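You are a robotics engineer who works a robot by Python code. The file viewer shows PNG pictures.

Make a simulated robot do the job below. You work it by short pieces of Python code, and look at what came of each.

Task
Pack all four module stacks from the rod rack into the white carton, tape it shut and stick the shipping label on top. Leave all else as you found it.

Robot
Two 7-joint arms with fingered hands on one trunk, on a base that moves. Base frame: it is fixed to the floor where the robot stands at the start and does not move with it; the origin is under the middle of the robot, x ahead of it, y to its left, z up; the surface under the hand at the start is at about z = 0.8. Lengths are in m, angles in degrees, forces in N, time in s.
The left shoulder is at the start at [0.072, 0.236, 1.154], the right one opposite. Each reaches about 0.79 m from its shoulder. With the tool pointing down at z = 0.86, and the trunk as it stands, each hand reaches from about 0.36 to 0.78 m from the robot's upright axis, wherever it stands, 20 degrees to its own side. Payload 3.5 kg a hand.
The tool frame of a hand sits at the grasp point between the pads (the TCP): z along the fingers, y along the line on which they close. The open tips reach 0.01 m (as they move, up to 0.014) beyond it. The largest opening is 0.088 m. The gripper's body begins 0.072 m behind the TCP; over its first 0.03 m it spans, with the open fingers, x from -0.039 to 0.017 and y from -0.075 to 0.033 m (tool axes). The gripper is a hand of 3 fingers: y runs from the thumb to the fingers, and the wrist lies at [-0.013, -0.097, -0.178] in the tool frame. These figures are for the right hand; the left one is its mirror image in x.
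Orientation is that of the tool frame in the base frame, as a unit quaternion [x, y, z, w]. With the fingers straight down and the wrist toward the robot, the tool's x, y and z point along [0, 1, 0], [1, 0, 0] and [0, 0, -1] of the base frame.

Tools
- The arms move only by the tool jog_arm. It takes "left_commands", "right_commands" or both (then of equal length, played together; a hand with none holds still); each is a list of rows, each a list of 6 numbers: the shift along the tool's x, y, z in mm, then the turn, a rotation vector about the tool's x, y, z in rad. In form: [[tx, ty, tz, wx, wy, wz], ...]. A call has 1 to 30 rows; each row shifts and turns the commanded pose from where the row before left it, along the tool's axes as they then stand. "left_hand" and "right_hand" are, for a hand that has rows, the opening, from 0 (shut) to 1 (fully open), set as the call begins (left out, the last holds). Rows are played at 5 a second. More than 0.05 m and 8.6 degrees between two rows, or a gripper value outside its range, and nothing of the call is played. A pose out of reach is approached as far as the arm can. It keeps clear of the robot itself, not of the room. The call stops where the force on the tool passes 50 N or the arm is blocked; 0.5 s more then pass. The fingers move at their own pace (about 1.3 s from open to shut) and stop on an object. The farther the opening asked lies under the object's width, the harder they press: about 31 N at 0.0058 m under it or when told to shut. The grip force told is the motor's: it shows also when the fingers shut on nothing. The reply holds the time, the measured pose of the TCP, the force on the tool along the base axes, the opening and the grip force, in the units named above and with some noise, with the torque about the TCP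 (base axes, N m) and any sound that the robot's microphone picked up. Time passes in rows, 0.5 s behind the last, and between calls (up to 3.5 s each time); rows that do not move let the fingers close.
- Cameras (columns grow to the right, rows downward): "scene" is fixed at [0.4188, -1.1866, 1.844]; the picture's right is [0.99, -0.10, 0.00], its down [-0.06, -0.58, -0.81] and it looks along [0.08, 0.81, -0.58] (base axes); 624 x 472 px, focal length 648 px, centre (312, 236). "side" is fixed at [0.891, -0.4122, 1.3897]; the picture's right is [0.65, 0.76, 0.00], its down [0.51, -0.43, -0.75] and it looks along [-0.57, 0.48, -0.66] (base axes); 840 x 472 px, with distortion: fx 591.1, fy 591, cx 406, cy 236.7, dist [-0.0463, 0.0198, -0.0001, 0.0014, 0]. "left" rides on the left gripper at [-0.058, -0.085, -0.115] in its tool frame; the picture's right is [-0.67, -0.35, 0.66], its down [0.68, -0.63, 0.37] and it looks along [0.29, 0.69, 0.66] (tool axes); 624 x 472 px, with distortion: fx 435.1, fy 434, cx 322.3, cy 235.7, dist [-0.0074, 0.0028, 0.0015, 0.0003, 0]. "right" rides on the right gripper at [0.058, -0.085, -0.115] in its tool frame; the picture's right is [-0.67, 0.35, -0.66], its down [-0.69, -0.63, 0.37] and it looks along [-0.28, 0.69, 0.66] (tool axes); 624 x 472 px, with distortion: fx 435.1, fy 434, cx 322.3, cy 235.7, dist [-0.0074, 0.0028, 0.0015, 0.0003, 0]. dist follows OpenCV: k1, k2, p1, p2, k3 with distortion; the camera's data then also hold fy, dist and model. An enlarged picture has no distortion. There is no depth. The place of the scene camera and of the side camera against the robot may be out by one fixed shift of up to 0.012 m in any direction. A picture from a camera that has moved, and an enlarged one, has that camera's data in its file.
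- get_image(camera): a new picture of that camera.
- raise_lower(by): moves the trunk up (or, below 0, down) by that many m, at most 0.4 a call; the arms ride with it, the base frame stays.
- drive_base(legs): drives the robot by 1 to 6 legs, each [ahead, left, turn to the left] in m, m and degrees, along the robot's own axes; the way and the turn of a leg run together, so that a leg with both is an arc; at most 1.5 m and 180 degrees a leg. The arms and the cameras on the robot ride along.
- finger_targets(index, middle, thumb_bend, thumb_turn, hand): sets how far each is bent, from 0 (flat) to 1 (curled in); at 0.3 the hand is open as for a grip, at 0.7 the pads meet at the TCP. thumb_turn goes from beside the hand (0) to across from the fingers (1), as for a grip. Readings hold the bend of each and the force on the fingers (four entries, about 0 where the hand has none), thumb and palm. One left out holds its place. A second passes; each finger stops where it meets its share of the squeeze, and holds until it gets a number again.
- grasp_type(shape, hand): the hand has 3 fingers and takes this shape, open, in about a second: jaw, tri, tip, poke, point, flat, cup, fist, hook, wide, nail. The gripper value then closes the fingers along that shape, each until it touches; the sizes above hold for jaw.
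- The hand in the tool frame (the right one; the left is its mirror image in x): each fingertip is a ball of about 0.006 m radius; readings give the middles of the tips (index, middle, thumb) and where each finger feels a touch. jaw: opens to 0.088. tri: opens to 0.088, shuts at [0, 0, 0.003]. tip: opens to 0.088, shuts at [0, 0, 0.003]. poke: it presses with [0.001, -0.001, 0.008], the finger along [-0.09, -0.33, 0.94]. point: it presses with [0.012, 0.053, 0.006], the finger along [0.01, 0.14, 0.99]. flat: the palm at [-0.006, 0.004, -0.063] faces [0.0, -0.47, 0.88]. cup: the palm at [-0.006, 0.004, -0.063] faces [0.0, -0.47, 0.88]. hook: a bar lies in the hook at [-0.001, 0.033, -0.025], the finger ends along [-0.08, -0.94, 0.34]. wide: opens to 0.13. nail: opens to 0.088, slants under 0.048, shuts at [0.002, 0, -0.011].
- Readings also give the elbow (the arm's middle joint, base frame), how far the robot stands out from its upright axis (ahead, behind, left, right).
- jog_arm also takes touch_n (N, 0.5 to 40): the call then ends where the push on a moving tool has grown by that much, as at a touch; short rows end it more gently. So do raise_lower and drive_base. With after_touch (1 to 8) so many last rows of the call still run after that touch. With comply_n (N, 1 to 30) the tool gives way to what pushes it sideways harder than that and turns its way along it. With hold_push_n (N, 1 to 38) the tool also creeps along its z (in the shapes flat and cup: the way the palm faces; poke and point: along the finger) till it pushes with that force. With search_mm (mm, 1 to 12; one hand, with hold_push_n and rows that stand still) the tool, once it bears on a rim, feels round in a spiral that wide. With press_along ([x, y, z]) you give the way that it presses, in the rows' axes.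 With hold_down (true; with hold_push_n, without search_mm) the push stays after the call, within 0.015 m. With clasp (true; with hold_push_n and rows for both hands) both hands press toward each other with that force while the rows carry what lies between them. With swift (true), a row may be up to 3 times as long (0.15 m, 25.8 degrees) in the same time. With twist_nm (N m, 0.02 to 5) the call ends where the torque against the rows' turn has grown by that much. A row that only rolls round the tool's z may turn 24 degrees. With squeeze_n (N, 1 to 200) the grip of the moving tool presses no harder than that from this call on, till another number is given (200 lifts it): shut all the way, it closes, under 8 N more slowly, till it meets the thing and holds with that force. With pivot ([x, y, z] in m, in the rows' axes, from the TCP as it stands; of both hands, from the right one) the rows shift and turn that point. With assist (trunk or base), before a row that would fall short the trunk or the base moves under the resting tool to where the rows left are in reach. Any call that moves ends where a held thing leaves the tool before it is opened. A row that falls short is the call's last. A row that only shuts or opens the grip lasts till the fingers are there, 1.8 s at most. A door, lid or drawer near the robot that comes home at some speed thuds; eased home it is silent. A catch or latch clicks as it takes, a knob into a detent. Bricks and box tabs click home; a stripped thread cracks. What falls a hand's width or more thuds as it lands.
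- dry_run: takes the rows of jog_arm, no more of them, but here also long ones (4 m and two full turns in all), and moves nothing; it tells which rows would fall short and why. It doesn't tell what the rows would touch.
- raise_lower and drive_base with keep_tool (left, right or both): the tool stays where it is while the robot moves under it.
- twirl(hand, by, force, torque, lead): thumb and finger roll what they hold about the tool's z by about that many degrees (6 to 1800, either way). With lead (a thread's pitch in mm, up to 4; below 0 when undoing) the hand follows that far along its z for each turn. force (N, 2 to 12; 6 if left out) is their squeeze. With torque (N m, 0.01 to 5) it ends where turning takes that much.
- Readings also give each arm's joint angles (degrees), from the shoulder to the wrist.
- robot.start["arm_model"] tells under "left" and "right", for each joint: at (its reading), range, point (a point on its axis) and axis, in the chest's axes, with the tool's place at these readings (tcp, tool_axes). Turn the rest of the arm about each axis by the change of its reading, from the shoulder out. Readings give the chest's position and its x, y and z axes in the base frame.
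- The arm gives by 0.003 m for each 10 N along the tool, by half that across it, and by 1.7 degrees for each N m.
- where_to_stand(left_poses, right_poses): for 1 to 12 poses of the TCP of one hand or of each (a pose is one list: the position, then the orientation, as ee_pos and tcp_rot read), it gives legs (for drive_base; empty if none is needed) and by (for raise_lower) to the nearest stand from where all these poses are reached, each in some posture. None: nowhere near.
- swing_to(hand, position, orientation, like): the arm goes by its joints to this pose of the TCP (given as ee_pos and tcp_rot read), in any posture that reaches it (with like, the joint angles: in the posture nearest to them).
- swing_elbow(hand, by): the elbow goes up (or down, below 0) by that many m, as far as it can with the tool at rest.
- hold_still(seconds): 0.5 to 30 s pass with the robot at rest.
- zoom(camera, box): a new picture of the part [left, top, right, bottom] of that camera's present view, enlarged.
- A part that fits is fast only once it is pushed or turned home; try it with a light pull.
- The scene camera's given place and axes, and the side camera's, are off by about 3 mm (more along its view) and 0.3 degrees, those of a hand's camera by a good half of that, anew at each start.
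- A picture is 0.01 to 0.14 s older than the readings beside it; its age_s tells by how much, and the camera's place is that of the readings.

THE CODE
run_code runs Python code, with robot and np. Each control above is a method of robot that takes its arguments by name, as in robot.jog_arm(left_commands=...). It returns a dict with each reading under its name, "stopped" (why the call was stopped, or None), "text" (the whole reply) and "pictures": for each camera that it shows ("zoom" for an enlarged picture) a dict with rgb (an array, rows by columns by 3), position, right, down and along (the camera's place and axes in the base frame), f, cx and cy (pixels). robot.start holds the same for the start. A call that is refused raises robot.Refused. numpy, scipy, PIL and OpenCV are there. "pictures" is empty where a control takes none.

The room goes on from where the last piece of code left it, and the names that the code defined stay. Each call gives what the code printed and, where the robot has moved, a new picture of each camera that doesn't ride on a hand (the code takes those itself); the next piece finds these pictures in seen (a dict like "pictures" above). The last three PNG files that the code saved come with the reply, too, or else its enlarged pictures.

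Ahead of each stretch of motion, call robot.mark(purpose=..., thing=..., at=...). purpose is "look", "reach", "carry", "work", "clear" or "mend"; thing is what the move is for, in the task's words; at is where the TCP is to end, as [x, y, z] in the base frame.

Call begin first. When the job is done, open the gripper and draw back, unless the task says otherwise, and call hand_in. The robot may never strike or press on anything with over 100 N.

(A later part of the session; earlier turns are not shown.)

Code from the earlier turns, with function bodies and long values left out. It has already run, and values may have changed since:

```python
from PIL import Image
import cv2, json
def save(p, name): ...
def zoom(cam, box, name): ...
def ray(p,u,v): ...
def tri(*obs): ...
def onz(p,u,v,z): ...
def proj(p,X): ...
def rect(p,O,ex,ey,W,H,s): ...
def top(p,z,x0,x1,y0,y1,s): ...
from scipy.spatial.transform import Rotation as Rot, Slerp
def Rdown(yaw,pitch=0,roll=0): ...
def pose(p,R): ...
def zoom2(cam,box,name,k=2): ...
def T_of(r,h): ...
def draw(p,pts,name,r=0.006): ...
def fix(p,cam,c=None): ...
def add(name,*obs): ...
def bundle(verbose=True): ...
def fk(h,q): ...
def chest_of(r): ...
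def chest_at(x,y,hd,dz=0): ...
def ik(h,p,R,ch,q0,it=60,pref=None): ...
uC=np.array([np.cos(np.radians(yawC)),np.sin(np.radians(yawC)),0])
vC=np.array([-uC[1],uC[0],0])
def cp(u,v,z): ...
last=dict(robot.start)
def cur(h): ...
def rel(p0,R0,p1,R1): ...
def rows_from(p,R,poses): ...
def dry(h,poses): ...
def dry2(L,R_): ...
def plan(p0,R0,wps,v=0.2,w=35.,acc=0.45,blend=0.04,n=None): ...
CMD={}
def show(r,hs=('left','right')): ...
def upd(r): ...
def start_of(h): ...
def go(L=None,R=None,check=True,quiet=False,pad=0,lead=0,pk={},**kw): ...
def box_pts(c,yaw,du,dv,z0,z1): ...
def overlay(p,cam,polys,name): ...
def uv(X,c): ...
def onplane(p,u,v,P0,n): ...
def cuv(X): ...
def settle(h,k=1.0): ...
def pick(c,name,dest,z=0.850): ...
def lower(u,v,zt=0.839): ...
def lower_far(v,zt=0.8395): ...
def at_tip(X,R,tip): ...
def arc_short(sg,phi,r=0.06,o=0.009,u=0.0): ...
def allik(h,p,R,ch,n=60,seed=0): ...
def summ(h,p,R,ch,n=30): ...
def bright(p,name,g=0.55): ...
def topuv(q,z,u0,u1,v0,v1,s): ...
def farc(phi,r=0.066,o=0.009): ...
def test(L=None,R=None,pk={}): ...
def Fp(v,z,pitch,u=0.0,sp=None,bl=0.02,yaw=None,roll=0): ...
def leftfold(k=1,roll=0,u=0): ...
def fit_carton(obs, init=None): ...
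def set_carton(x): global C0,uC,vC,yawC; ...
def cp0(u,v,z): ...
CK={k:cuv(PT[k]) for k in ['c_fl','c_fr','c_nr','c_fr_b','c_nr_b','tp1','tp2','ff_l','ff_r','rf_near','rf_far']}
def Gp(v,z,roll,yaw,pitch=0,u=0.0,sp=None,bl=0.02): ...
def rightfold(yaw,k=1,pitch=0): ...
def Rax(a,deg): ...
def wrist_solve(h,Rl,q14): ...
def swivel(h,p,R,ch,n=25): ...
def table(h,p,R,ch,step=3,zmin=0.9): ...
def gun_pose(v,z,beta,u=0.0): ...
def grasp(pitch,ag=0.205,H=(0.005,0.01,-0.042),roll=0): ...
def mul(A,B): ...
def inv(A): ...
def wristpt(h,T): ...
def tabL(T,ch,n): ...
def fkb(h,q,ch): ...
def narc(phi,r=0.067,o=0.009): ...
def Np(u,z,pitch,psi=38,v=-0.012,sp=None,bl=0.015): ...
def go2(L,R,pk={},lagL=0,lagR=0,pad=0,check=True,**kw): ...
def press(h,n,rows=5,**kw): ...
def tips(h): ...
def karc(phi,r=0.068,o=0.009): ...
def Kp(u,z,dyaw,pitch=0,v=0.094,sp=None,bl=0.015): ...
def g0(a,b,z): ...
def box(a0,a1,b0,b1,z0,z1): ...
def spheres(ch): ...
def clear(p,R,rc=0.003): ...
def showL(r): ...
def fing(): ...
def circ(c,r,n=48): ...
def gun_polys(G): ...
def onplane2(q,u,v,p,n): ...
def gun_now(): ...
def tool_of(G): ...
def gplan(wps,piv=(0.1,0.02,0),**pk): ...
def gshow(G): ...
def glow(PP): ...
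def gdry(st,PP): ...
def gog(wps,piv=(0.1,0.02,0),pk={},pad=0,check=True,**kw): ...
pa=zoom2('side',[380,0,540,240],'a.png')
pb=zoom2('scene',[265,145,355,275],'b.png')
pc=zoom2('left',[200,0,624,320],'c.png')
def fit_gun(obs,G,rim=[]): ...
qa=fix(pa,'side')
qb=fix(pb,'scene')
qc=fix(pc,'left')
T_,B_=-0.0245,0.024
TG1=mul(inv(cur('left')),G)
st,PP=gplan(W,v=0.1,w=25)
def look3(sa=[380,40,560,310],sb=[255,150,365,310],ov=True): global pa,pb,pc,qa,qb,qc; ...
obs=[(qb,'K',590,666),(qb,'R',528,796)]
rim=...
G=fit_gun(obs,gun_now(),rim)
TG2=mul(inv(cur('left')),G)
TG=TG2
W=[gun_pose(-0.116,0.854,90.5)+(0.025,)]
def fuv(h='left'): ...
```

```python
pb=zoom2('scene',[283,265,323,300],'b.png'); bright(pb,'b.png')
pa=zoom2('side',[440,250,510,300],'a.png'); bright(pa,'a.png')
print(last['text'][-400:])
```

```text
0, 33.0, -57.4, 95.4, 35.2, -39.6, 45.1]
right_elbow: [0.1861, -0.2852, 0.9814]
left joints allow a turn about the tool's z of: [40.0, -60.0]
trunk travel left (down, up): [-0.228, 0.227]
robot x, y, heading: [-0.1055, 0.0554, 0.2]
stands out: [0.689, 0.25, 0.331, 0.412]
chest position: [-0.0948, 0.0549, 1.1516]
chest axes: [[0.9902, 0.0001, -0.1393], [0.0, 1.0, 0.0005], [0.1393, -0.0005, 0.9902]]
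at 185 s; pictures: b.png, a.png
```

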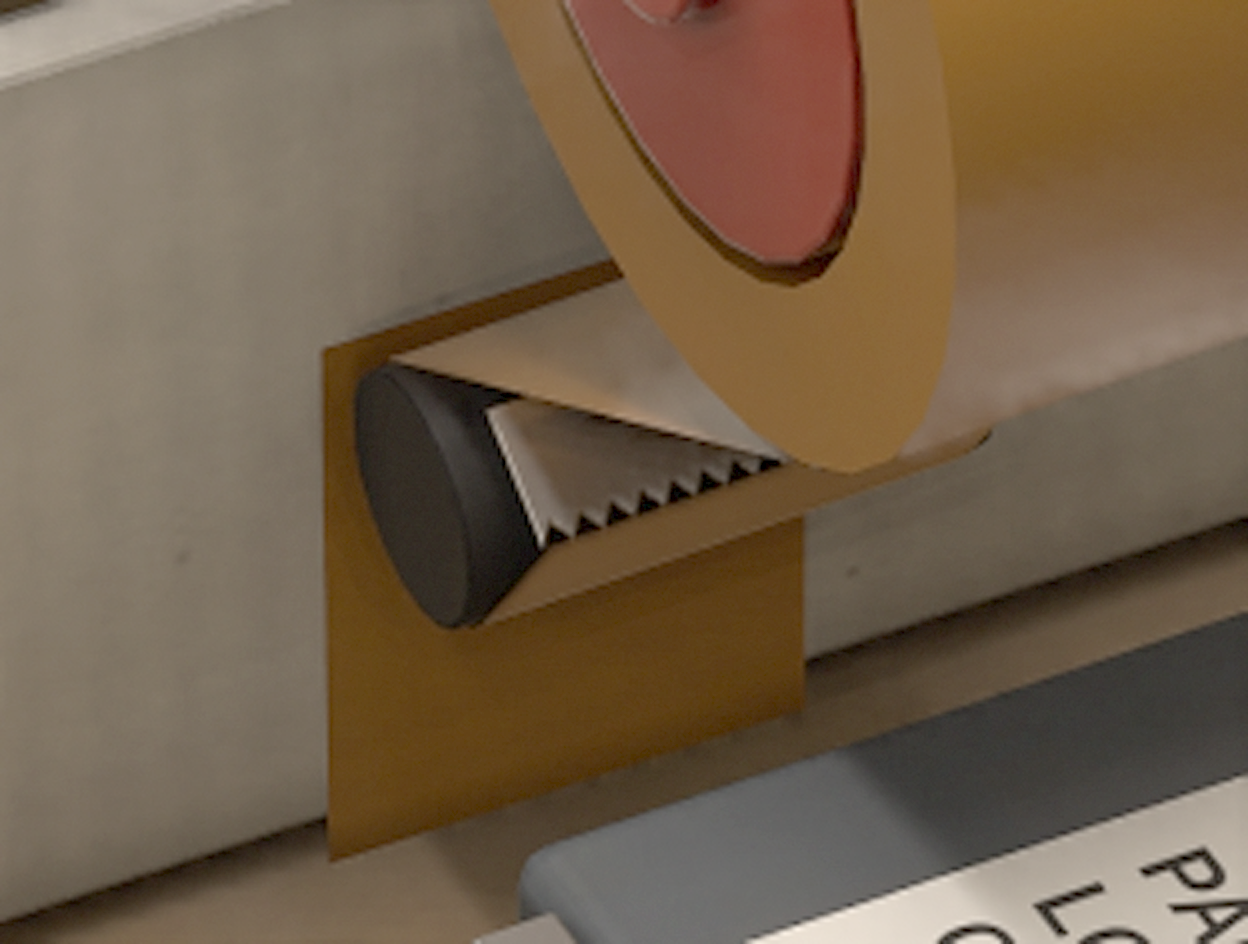

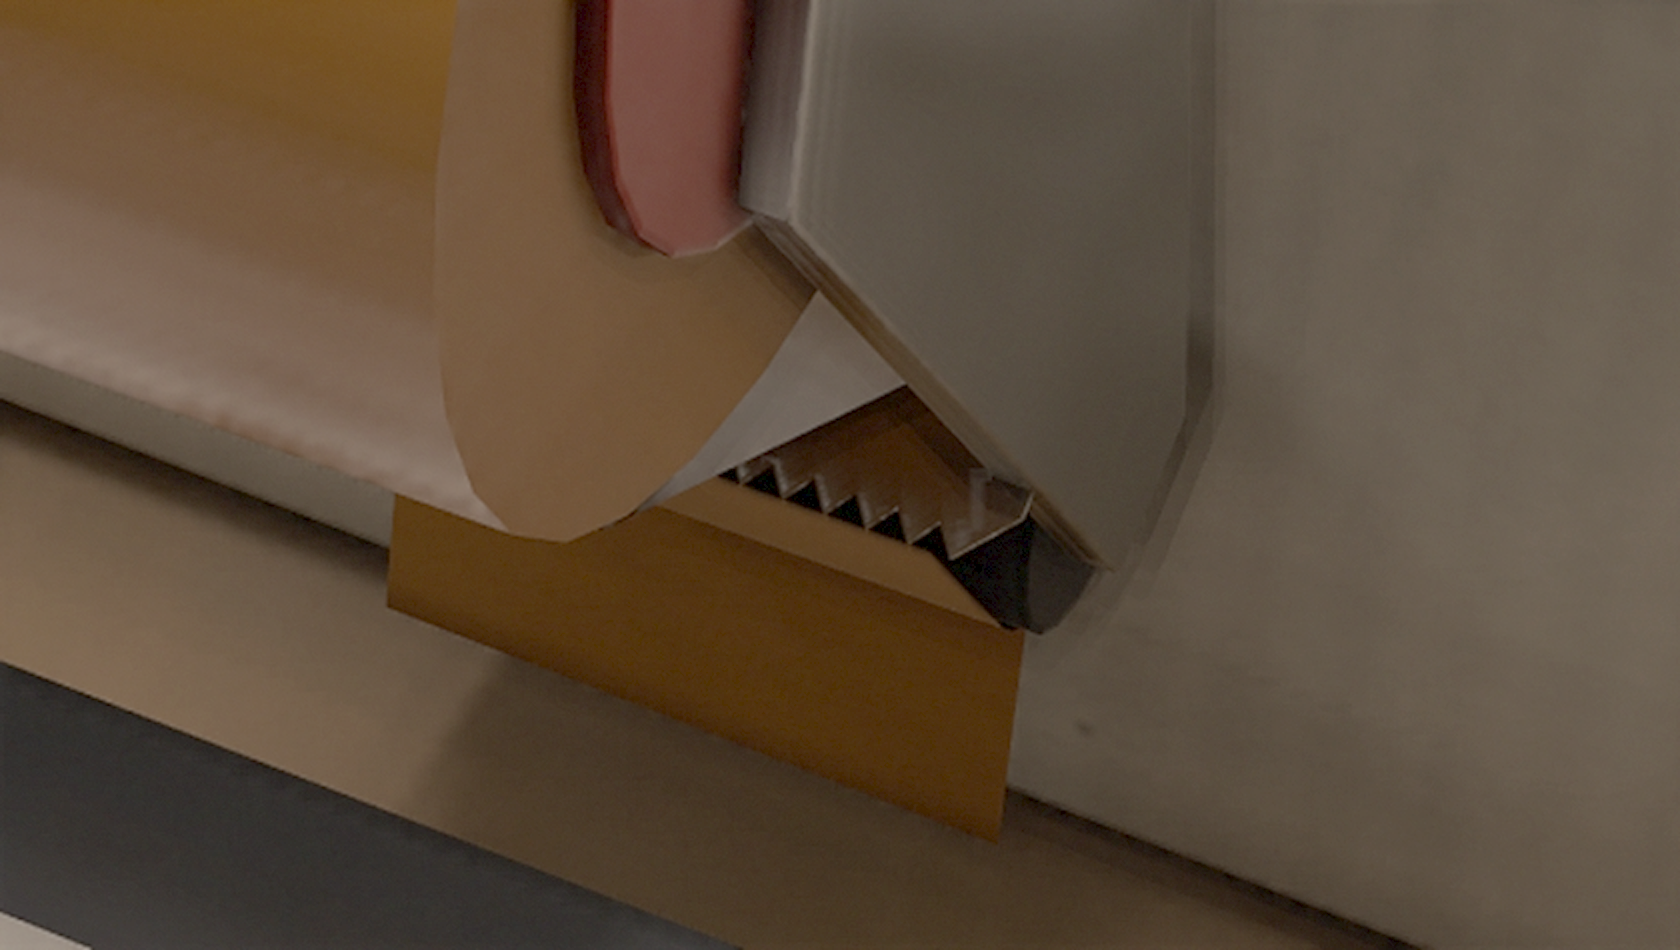

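```python
GP=np.array([0.2,0.033,0])
def virt(v,z,beta,delta,u=0.0):
    """hand's (unloaded) gun pose when the real gun is at v,z,beta and has yielded by delta degrees in the grip"""
    p,R=gun_pose(v,z,beta,u); g=p+R@GP; R2=gun_pose(v,z,beta+delta,u)[1]
    return g-R2@GP,R2
settle('left')
W=[virt(-0.134,0.852,87,9.5,u=-0.004)+(0.03,)]
print(gshow(W[0]))
robot.mark(purpose="work",thing="tape on the carton",at=[float(x) for x in tool_of(W[0][:2])[0]])
r=gog(W,piv=(0,0,0),pk=dict(v=0.03,w=10),pad=2); fing(); print(fuv(),fuv('right'))
look3()
pb=zoom2('scene',[283,265,323,300],'d.png'); bright(pb,'d.png')
```

```text
roller uvz [-0.004  -0.1011  0.8585] beta 96.5 axis(v,z) 0.0 0.0
6 rows
t 186.2 stopped: None
left [0.5849, -0.0242, 1.0567] [0.716, -0.086, 0.69, -0.057] F [1.8, -4.0, -3.7] M [-0.89, -0.6, 0.21] w 0.0179 g 68.8 q [104.7, 28.9, -101.9, 76.0, -3.5, -32.2, 36.0] el [0.266, 0.3011, 1.2061]
  | ["left joints allow a turn about the tool's z of: [30.0, -60.0]", 'heard: rip']
roller uvz [-0.0026 -0.1056  0.8588] beta 95.2 axis(v,z) 0.2 0.1
bend [0.91, 0.92, 0.88, 0.84] F [35.9, 7.8, 0.0, 0.1, 58.4, 34.5] tips [[-0.0013, -0.0095, -0.0348], [0.0082, -0.0154, -0.0362], [-0.0147, 0.0159, -0.0182]] touch [[-0.0098, 0.0191, -0.0615], [0.0083, -0.0131, -0.0397], [-0.0103, -0.012, -0.0367]] f [1.88, -4.16, -4.19] M [-0.89, -0.6, 0.21] None
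('F uvz', array([ 0.3, -4.4, -3.7]), 'M', array([-1.04, -0.26,  0.21])) ('F uvz', array([ 1.2,  2. , 10.9]), 'M', array([ 0.23, -0.5 ,  0.08]))
at 186 s; pictures: scene, side, a.png, b.png, d.png
```

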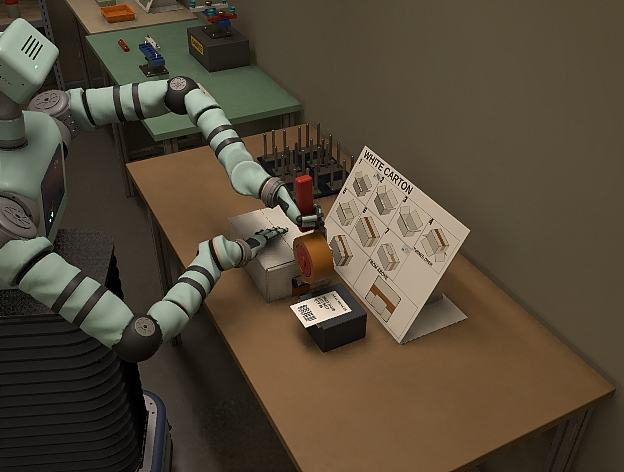

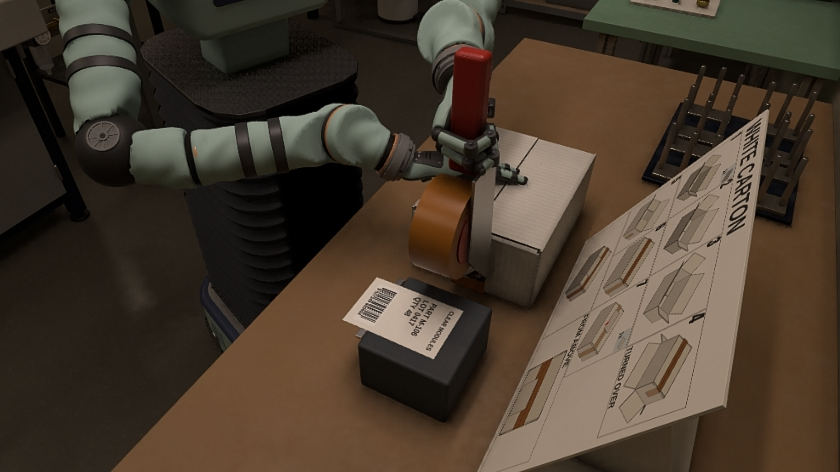

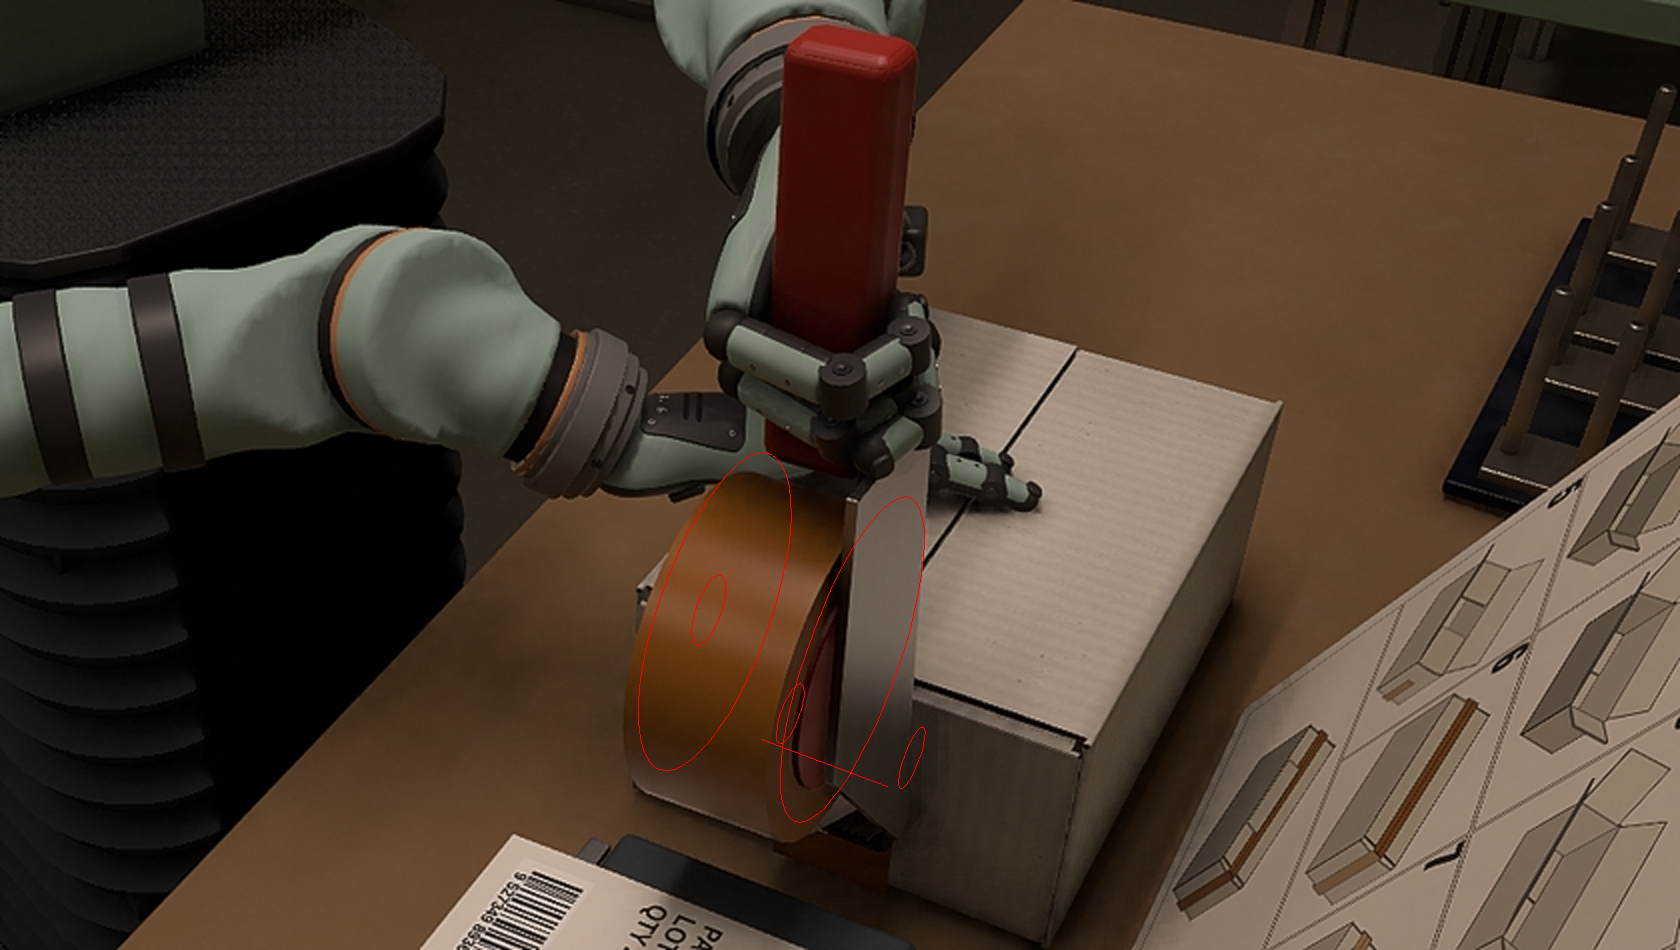

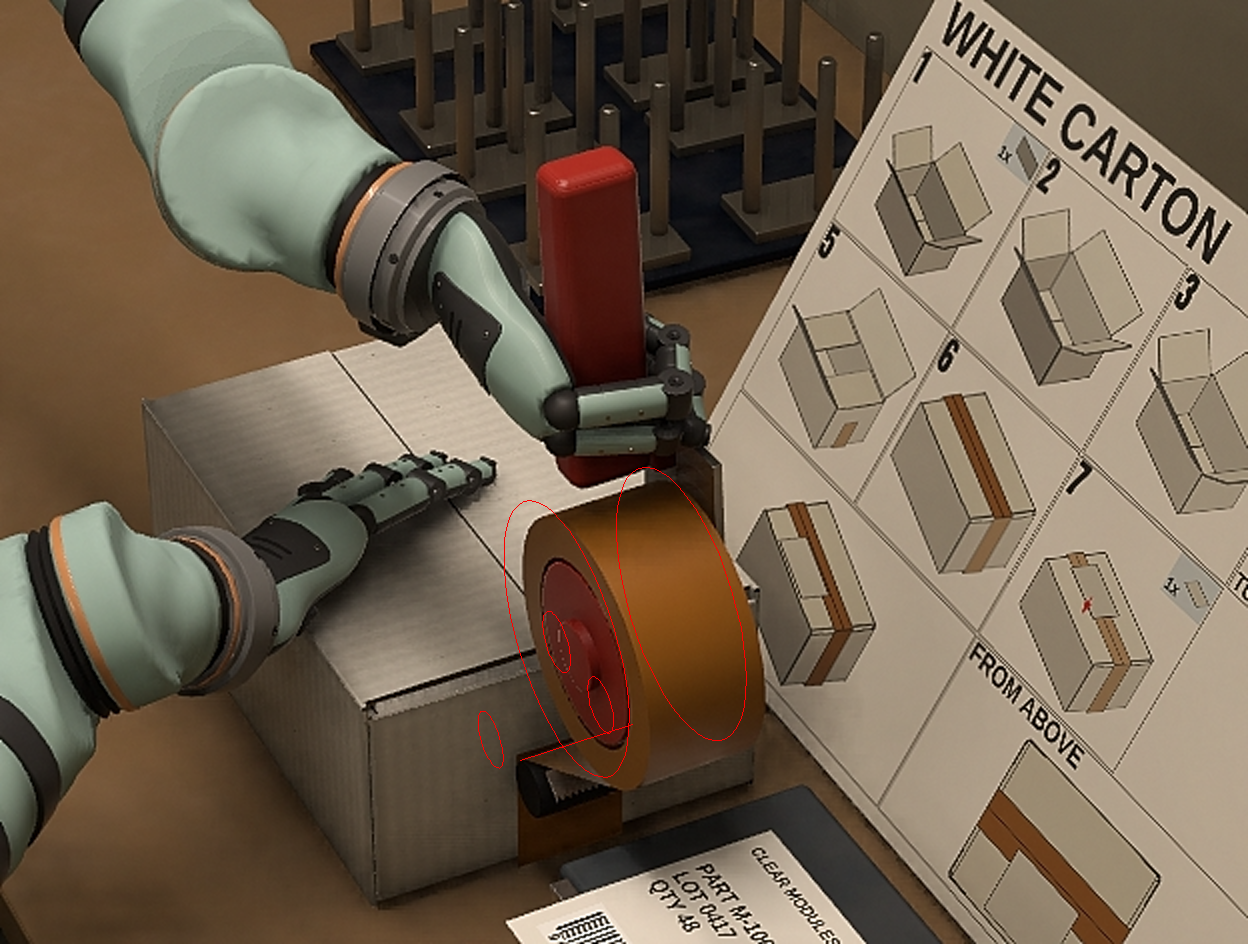

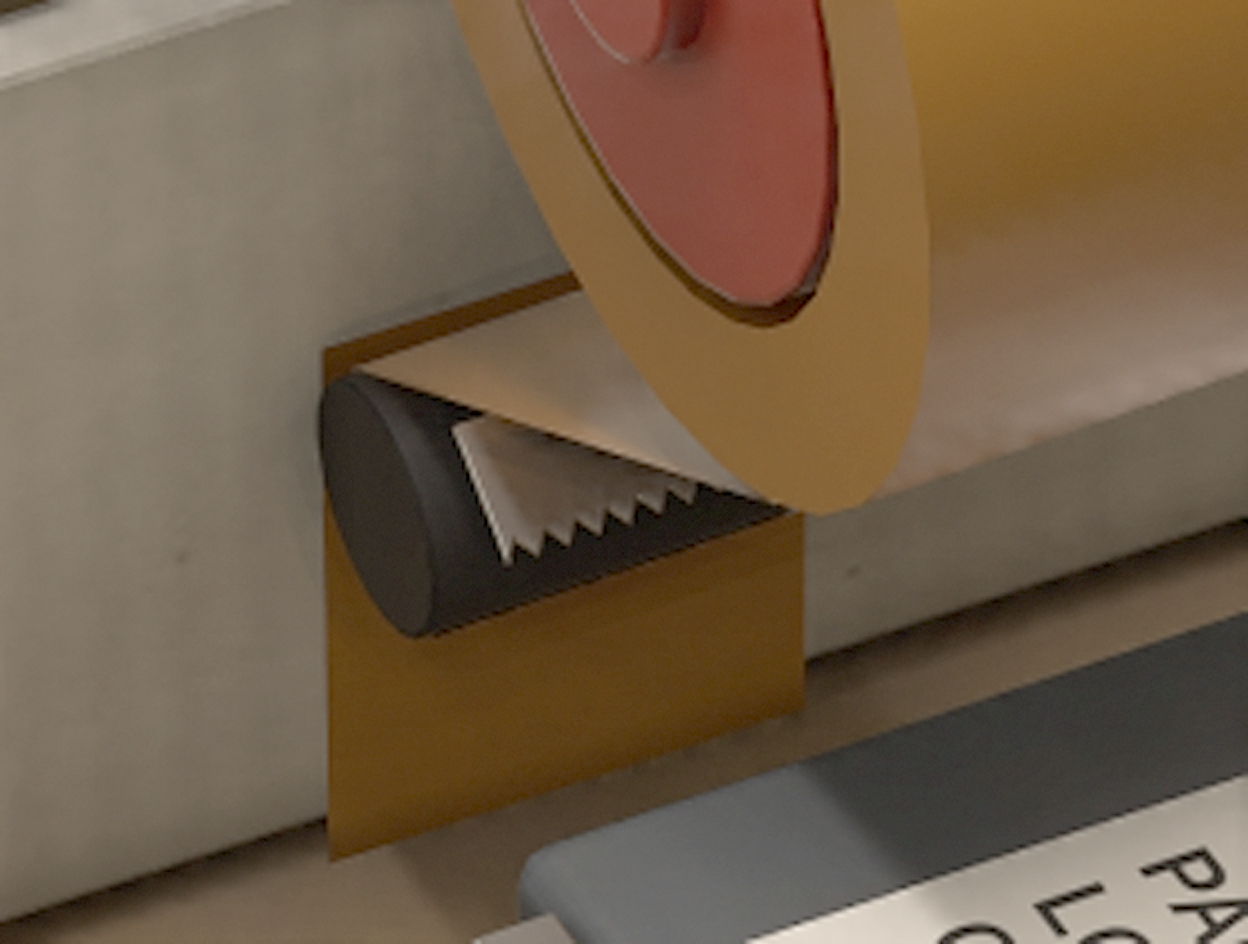

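```python
W=[virt(-0.134,0.897,86,9.5,u=-0.004)+(0.04,)]
robot.mark(purpose="work",thing="tape on the carton",at=[float(x) for x in tool_of(W[0][:2])[0]])
r=gog(W,piv=(0,0,0),pk=dict(v=0.04,w=10)); fing(); print(fuv(),fuv('right'))
pa=zoom2('side',[400,150,560,300],'a.png'); pb=zoom2('scene',[265,225,335,300],'b.png'); bright(pb,'b.png'); qb=fix(pb,'scene')
```

```text
6 rows
t 187.9 stopped: None
left [0.5817, -0.0216, 1.1024] [0.715, -0.078, 0.693, -0.052] F [1.2, -4.2, -4.1] M [-0.93, -0.57, 0.29] w 0.0182 g 68.9 q [110.4, 31.6, -103.0, 78.7, 1.3, -31.1, 35.8] el [0.2568, 0.3042, 1.2382]
  | ["left joints allow a turn about the tool's z of: [30.0, -80.0]", 'heard: snap, rip']
roller uvz [-0.0052 -0.1061  0.9032] beta 94.1 axis(v,z) 0.5 0.1
bend [0.91, 0.92, 0.88, 0.84] F [34.1, 8.2, 0.0, 0.0, 59.9, 36.1] tips [[-0.0015, -0.0099, -0.0343], [0.0084, -0.0136, -0.036], [-0.0158, 0.0158, -0.0194]] touch [[-0.0099, 0.0197, -0.0625], [0.0086, -0.013, -0.038], [-0.0118, -0.0133, -0.0392]] f [1.88, -4.16, -4.19] M [-0.93, -0.57, 0.29] None
('F uvz', array([-0.3, -4.4, -4.1]), 'M', array([-1.07, -0.21,  0.29])) ('F uvz', array([0.1, 1. , 9.7]), 'M', array([ 0.2 , -0.48,  0.08]))
at 188 s; pictures: scene, side, a.png, b.png
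```

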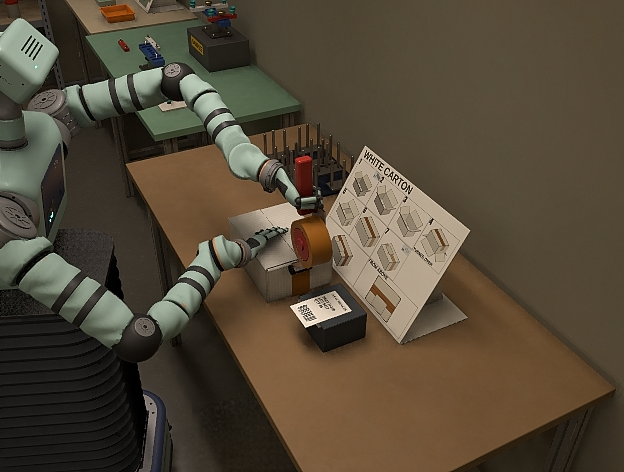

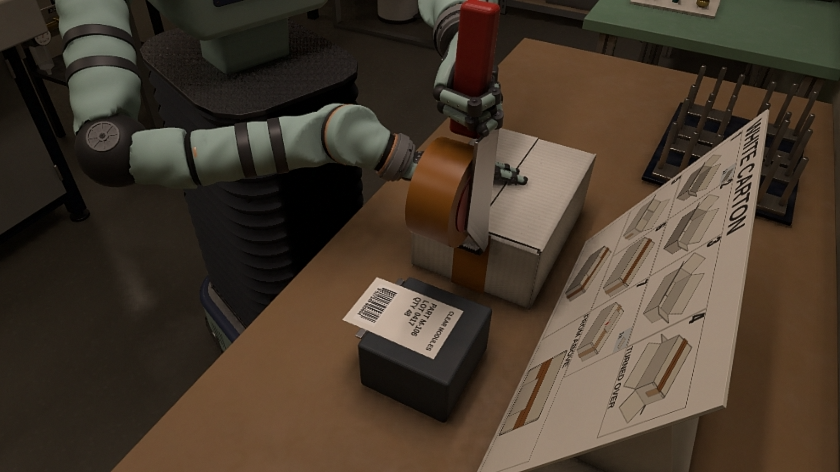

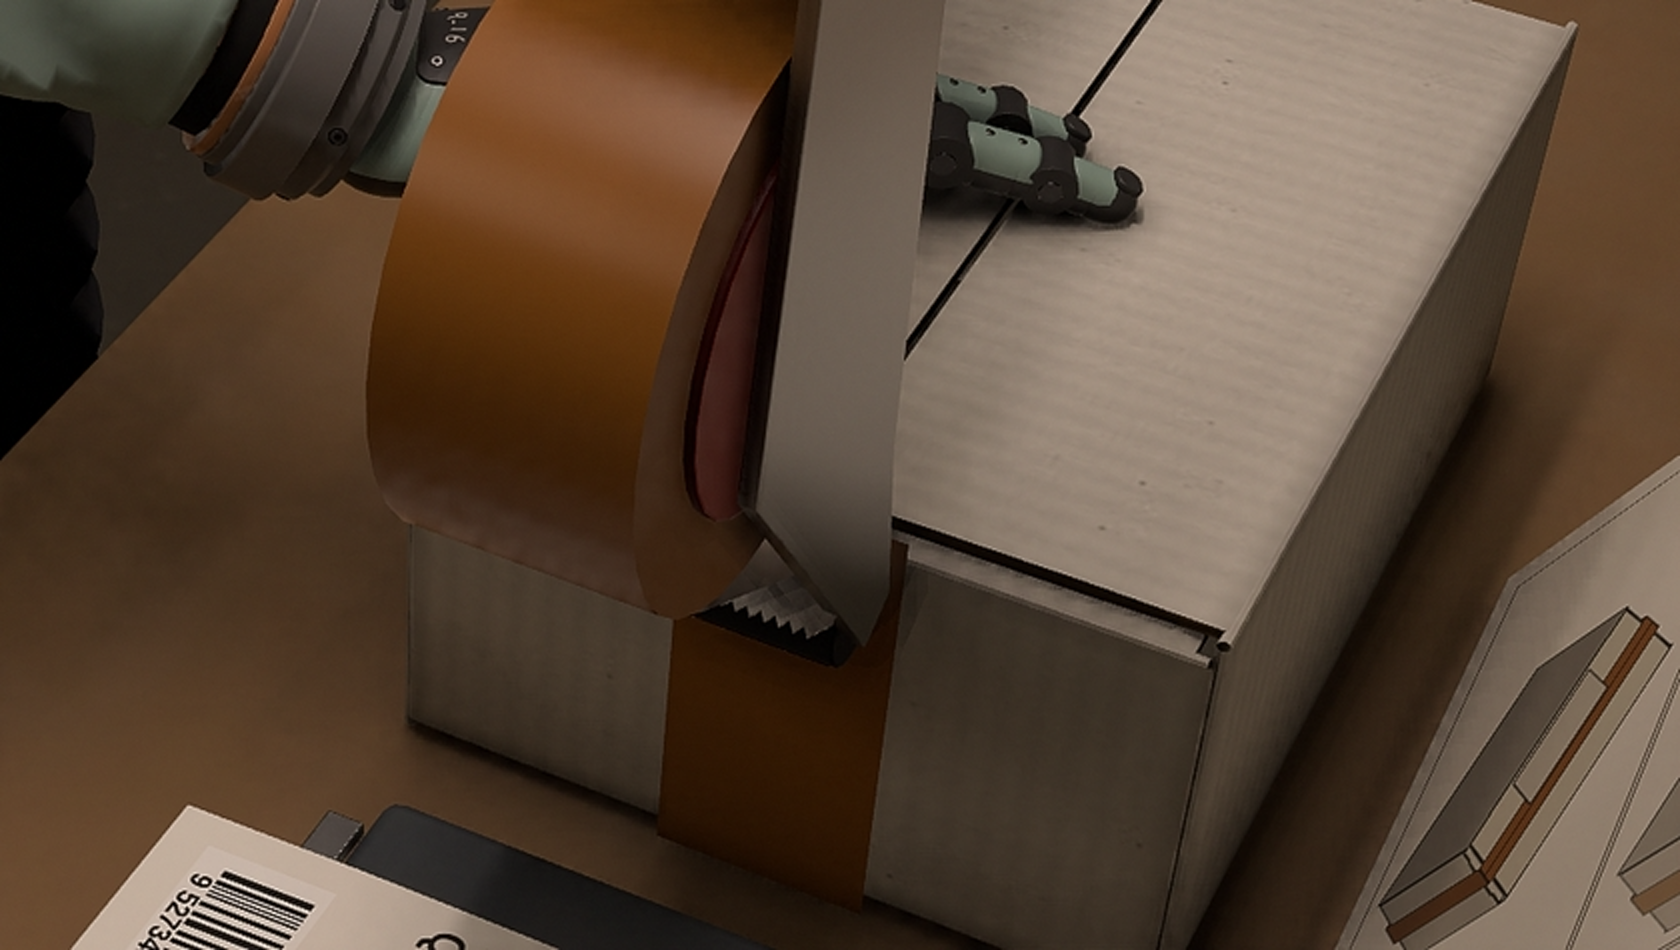

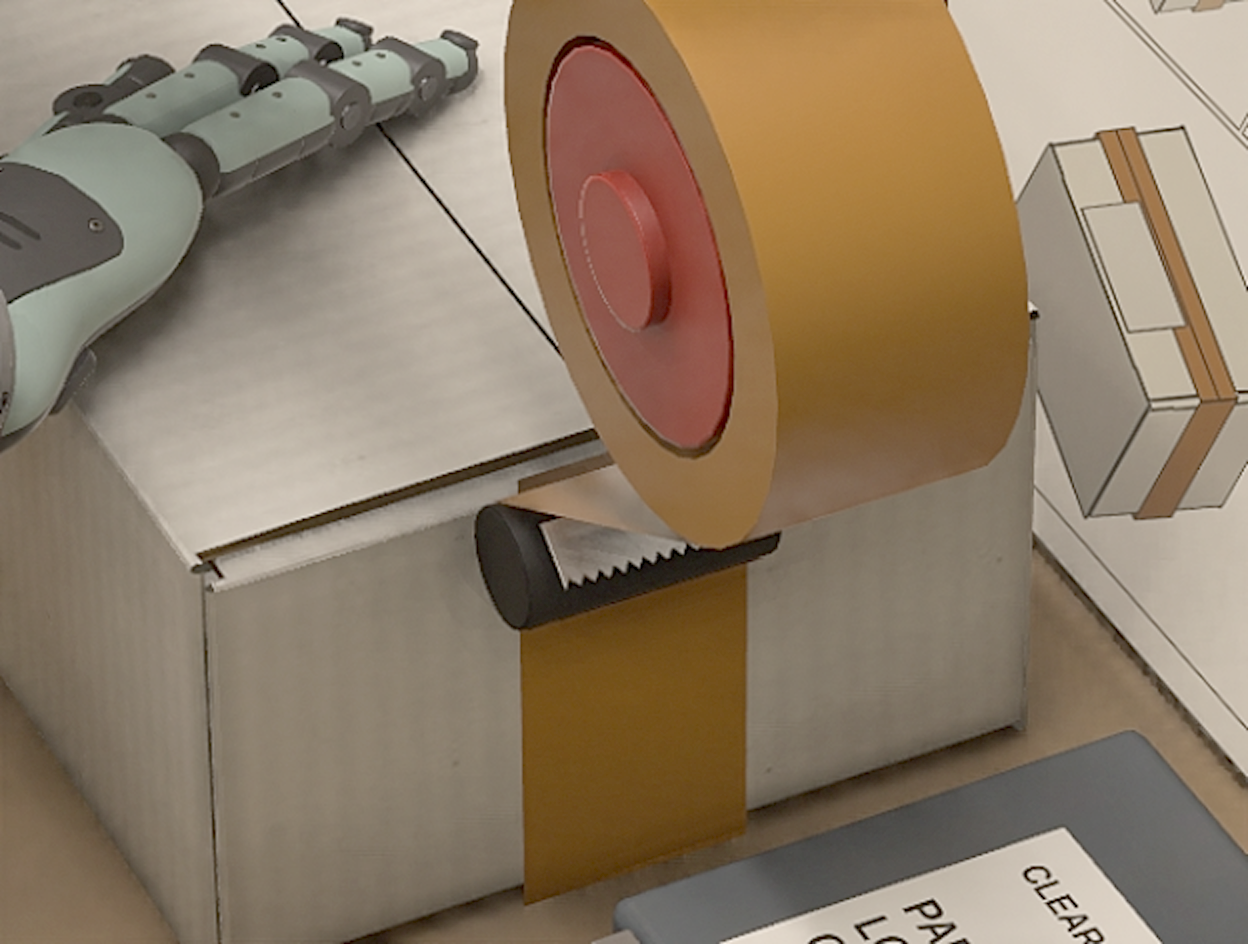

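```python
def stretch(p,name,lo=2,hi=98):
    im=cv2.GaussianBlur(p['rgb'].astype(np.float32),(0,0),2); a,b=np.percentile(im,lo),np.percentile(im,hi)
    Image.fromarray(np.clip((im-a)/(b-a)*255,0,255).astype(np.uint8)).save(name)
pa=zoom2('side',[440,240,500,295],'a.png'); bright(pa,'a.png'); qa=fix(pa,'side')
pb=zoom2('scene',[283,258,319,300],'b.png'); bright(pb,'b.png'); qb=fix(pb,'scene')
for q,p in ((qa,pa),(qb,pb)):
    prof=[]
    for z in np.arange(0.806,0.895,0.004):
        uv=np.round(proj(q,[cp(u,-0.1225,z) for u in np.linspace(-0.015,0.015,40)])).astype(int)
        ok=(uv[:,1]<p['rgb'].shape[0])&(uv[:,1]>=0)
        prof.append((round(z,3),p['rgb'][uv[ok,1],uv[ok,0]].mean(0).round(0).tolist()))
    print(prof)
print(last['time'])
```

```text
[(np.float64(0.806), [36.0, 16.0, 2.0]), (np.float64(0.81), [38.0, 17.0, 2.0]), (np.float64(0.814), [41.0, 19.0, 2.0]), (np.float64(0.818), [43.0, 20.0, 3.0]), (np.float64(0.822), [45.0, 21.0, 3.0]), (np.float64(0.826), [46.0, 22.0, 3.0]), (np.float64(0.83), [47.0, 23.0, 3.0]), (np.float64(0.834), [48.0, 23.0, 3.0]), (np.float64(0.838), [49.0, 24.0, 3.0]), (np.float64(0.842), [51.0, 24.0, 3.0]), (np.float64(0.846), [52.0, 25.0, 3.0]), (np.float64(0.85), [51.0, 24.0, 3.0]), (np.float64(0.854), [49.0, 23.0, 3.0]), (np.float64(0.858), [47.0, 22.0, 3.0]), (np.float64(0.862), [44.0, 21.0, 3.0]), (np.float64(0.866), [37.0, 16.0, 2.0]), (np.float64(0.87), [8.0, 5.0, 3.0]), (np.float64(0.874), [21.0, 17.0, 15.0]), (np.float64(0.878), [65.0, 55.0, 46.0]), (np.float64(0.882), [61.0, 50.0, 41.0]), (np.float64(0.886), [48.0, 40.0, 32.0]), (np.float64(0.89), [42.0, 35.0, 27.0]), (np.float64(0.894), [42.0, 35.0, 27.0])]
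[(np.float64(0.806), [43.0, 22.0, 3.0]), (np.float64(0.81), [48.0, 25.0, 3.0]), (np.float64(0.814), [51.0, 26.0, 4.0]), (np.float64(0.818), [53.0, 28.0, 4.0]), (np.float64(0.822), [55.0, 29.0, 4.0]), (np.float64(0.826), [56.0, 30.0, 4.0]), (np.float64(0.83), [57.0, 30.0, 4.0]), (np.float64(0.834), [59.0, 31.0, 4.0]), (np.float64(0.838), [60.0, 32.0, 4.0]), (np.float64(0.842), [61.0, 32.0, 4.0]), (np.float64(0.846), [63.0, 33.0, 4.0]), (np.float64(0.85), [61.0, 32.0, 4.0]), (np.float64(0.854), [59.0, 31.0, 4.0]), (np.float64(0.858), [57.0, 29.0, 4.0]), (np.float64(0.862), [53.0, 27.0, 4.0]), (np.float64(0.866), [44.0, 22.0, 3.0]), (np.float64(0.87), [12.0, 8.0, 4.0]), (np.float64(0.874), [7.0, 6.0, 4.0]), (np.float64(0.878), [81.0, 69.0, 57.0]), (np.float64(0.882), [89.0, 73.0, 57.0]), (np.float64(0.886), [78.0, 58.0, 41.0]), (np.float64(0.89), [81.0, 57.0, 36.0]), (np.float64(0.894), [93.0, 64.0, 40.0])]
187.9
at 188 s; pictures: a.png, b.png
```

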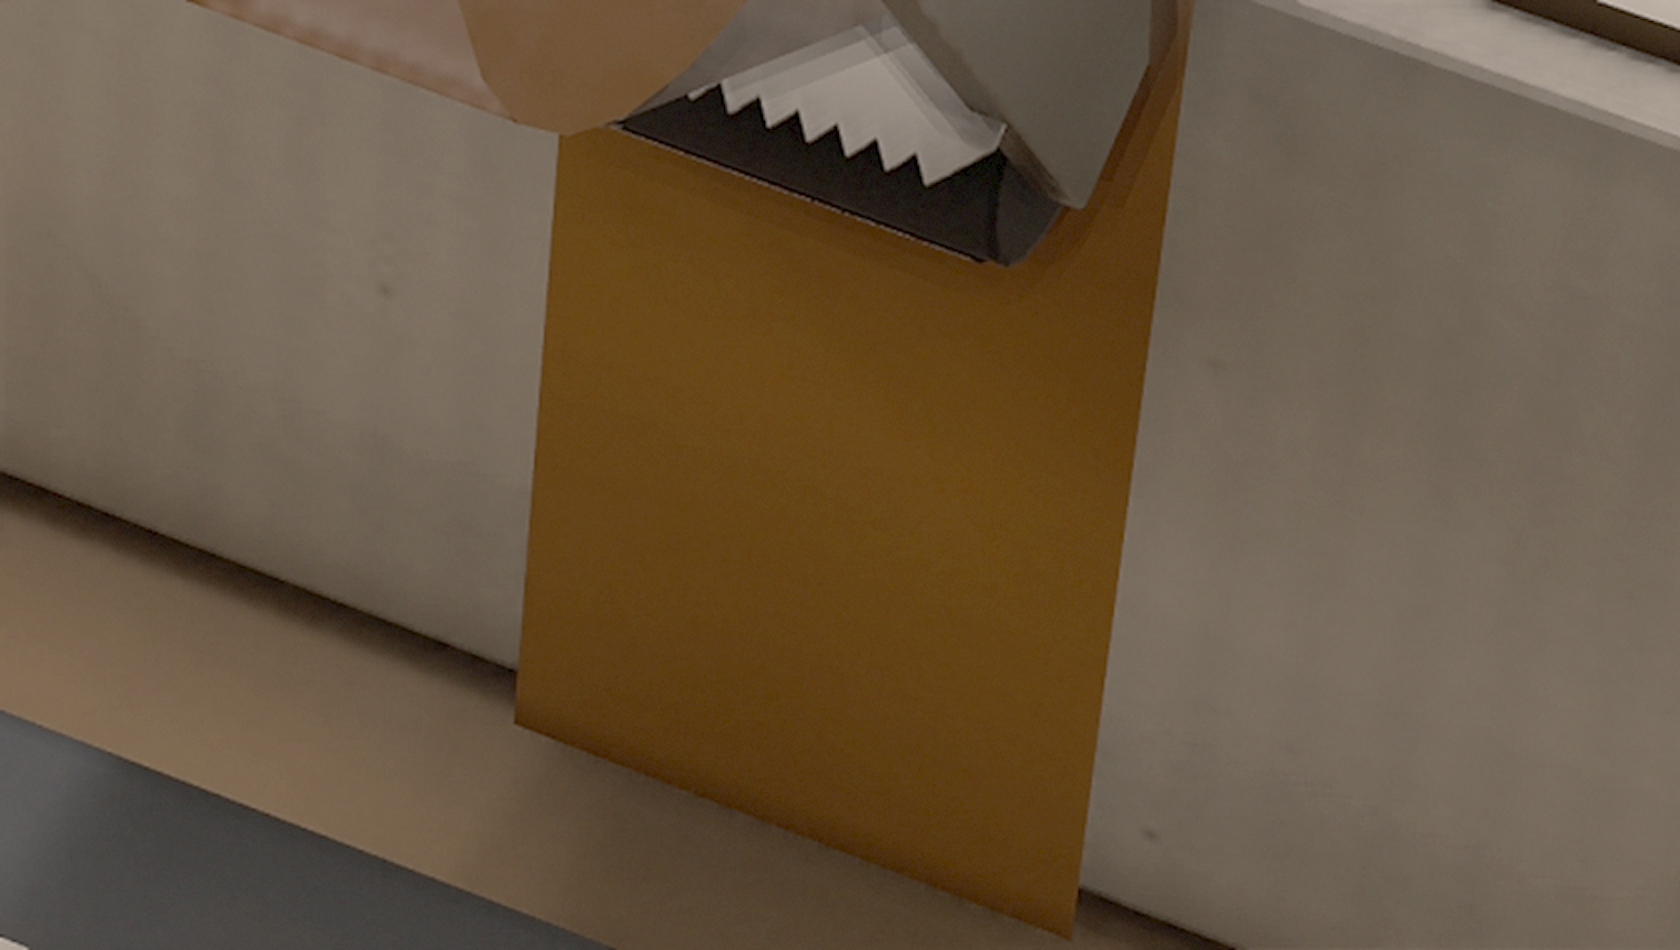

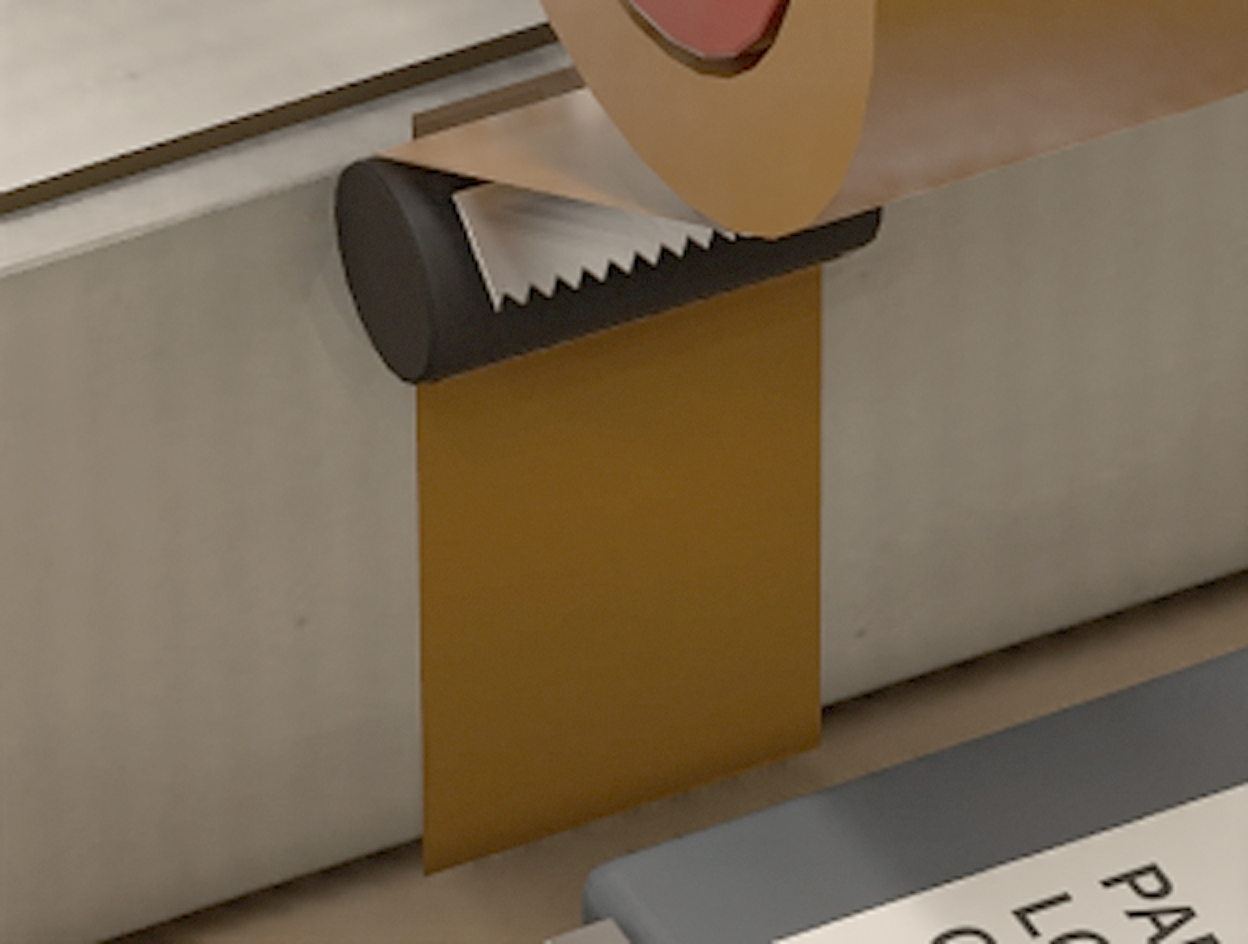

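```python
print('roller face',cuv(onplane2(qb,384,270,cp(0,-0.134,0.9),vC)).round(4))
print('tape top',cuv(onplane2(qb,414,114,cp(0,-0.1228,0.9),vC)).round(4))
print('wall top',cuv(onplane2(qb,170,222,cp(0,-0.122,0.9),vC)).round(4))
for v in(-0.122,-0.119,-0.116): print('flap edge top if v',v,cuv(onplane2(qb,450,52,cp(0,v,0.9),vC)).round(4))
pa=zoom2('side',[470,190,560,275],'a.png'); bright(pa,'a.png'); qa=fix(pa,'side')
im=np.array(Image.open('a.png')); pa2=dict(pa); pa2['rgb']=im
overlay(pa2,'side',[[cp(0.03,-0.122,0.902),cp(0.088,-0.122,0.902)],[cp(0.03,-0.119,0.906),cp(0.088,-0.119,0.906),cp(0.088,0,0.906)]],'a.png')
print(gshow(mul(CMD['left'],TG)))
```

```text
roller face [-0.0326 -0.134   0.8964]
tape top [-0.0238 -0.1228  0.9059]
wall top [-0.0512 -0.122   0.9007]
flap edge top if v -0.122 [-0.0192 -0.122   0.9119]
flap edge top if v -0.119 [-0.0178 -0.119   0.9093]
flap edge top if v -0.116 [-0.0165 -0.116   0.9068]
roller uvz [-0.004  -0.101   0.9029] beta 95.5 axis(v,z) -0.0 -0.0
at 188 s; pictures: a.png
```

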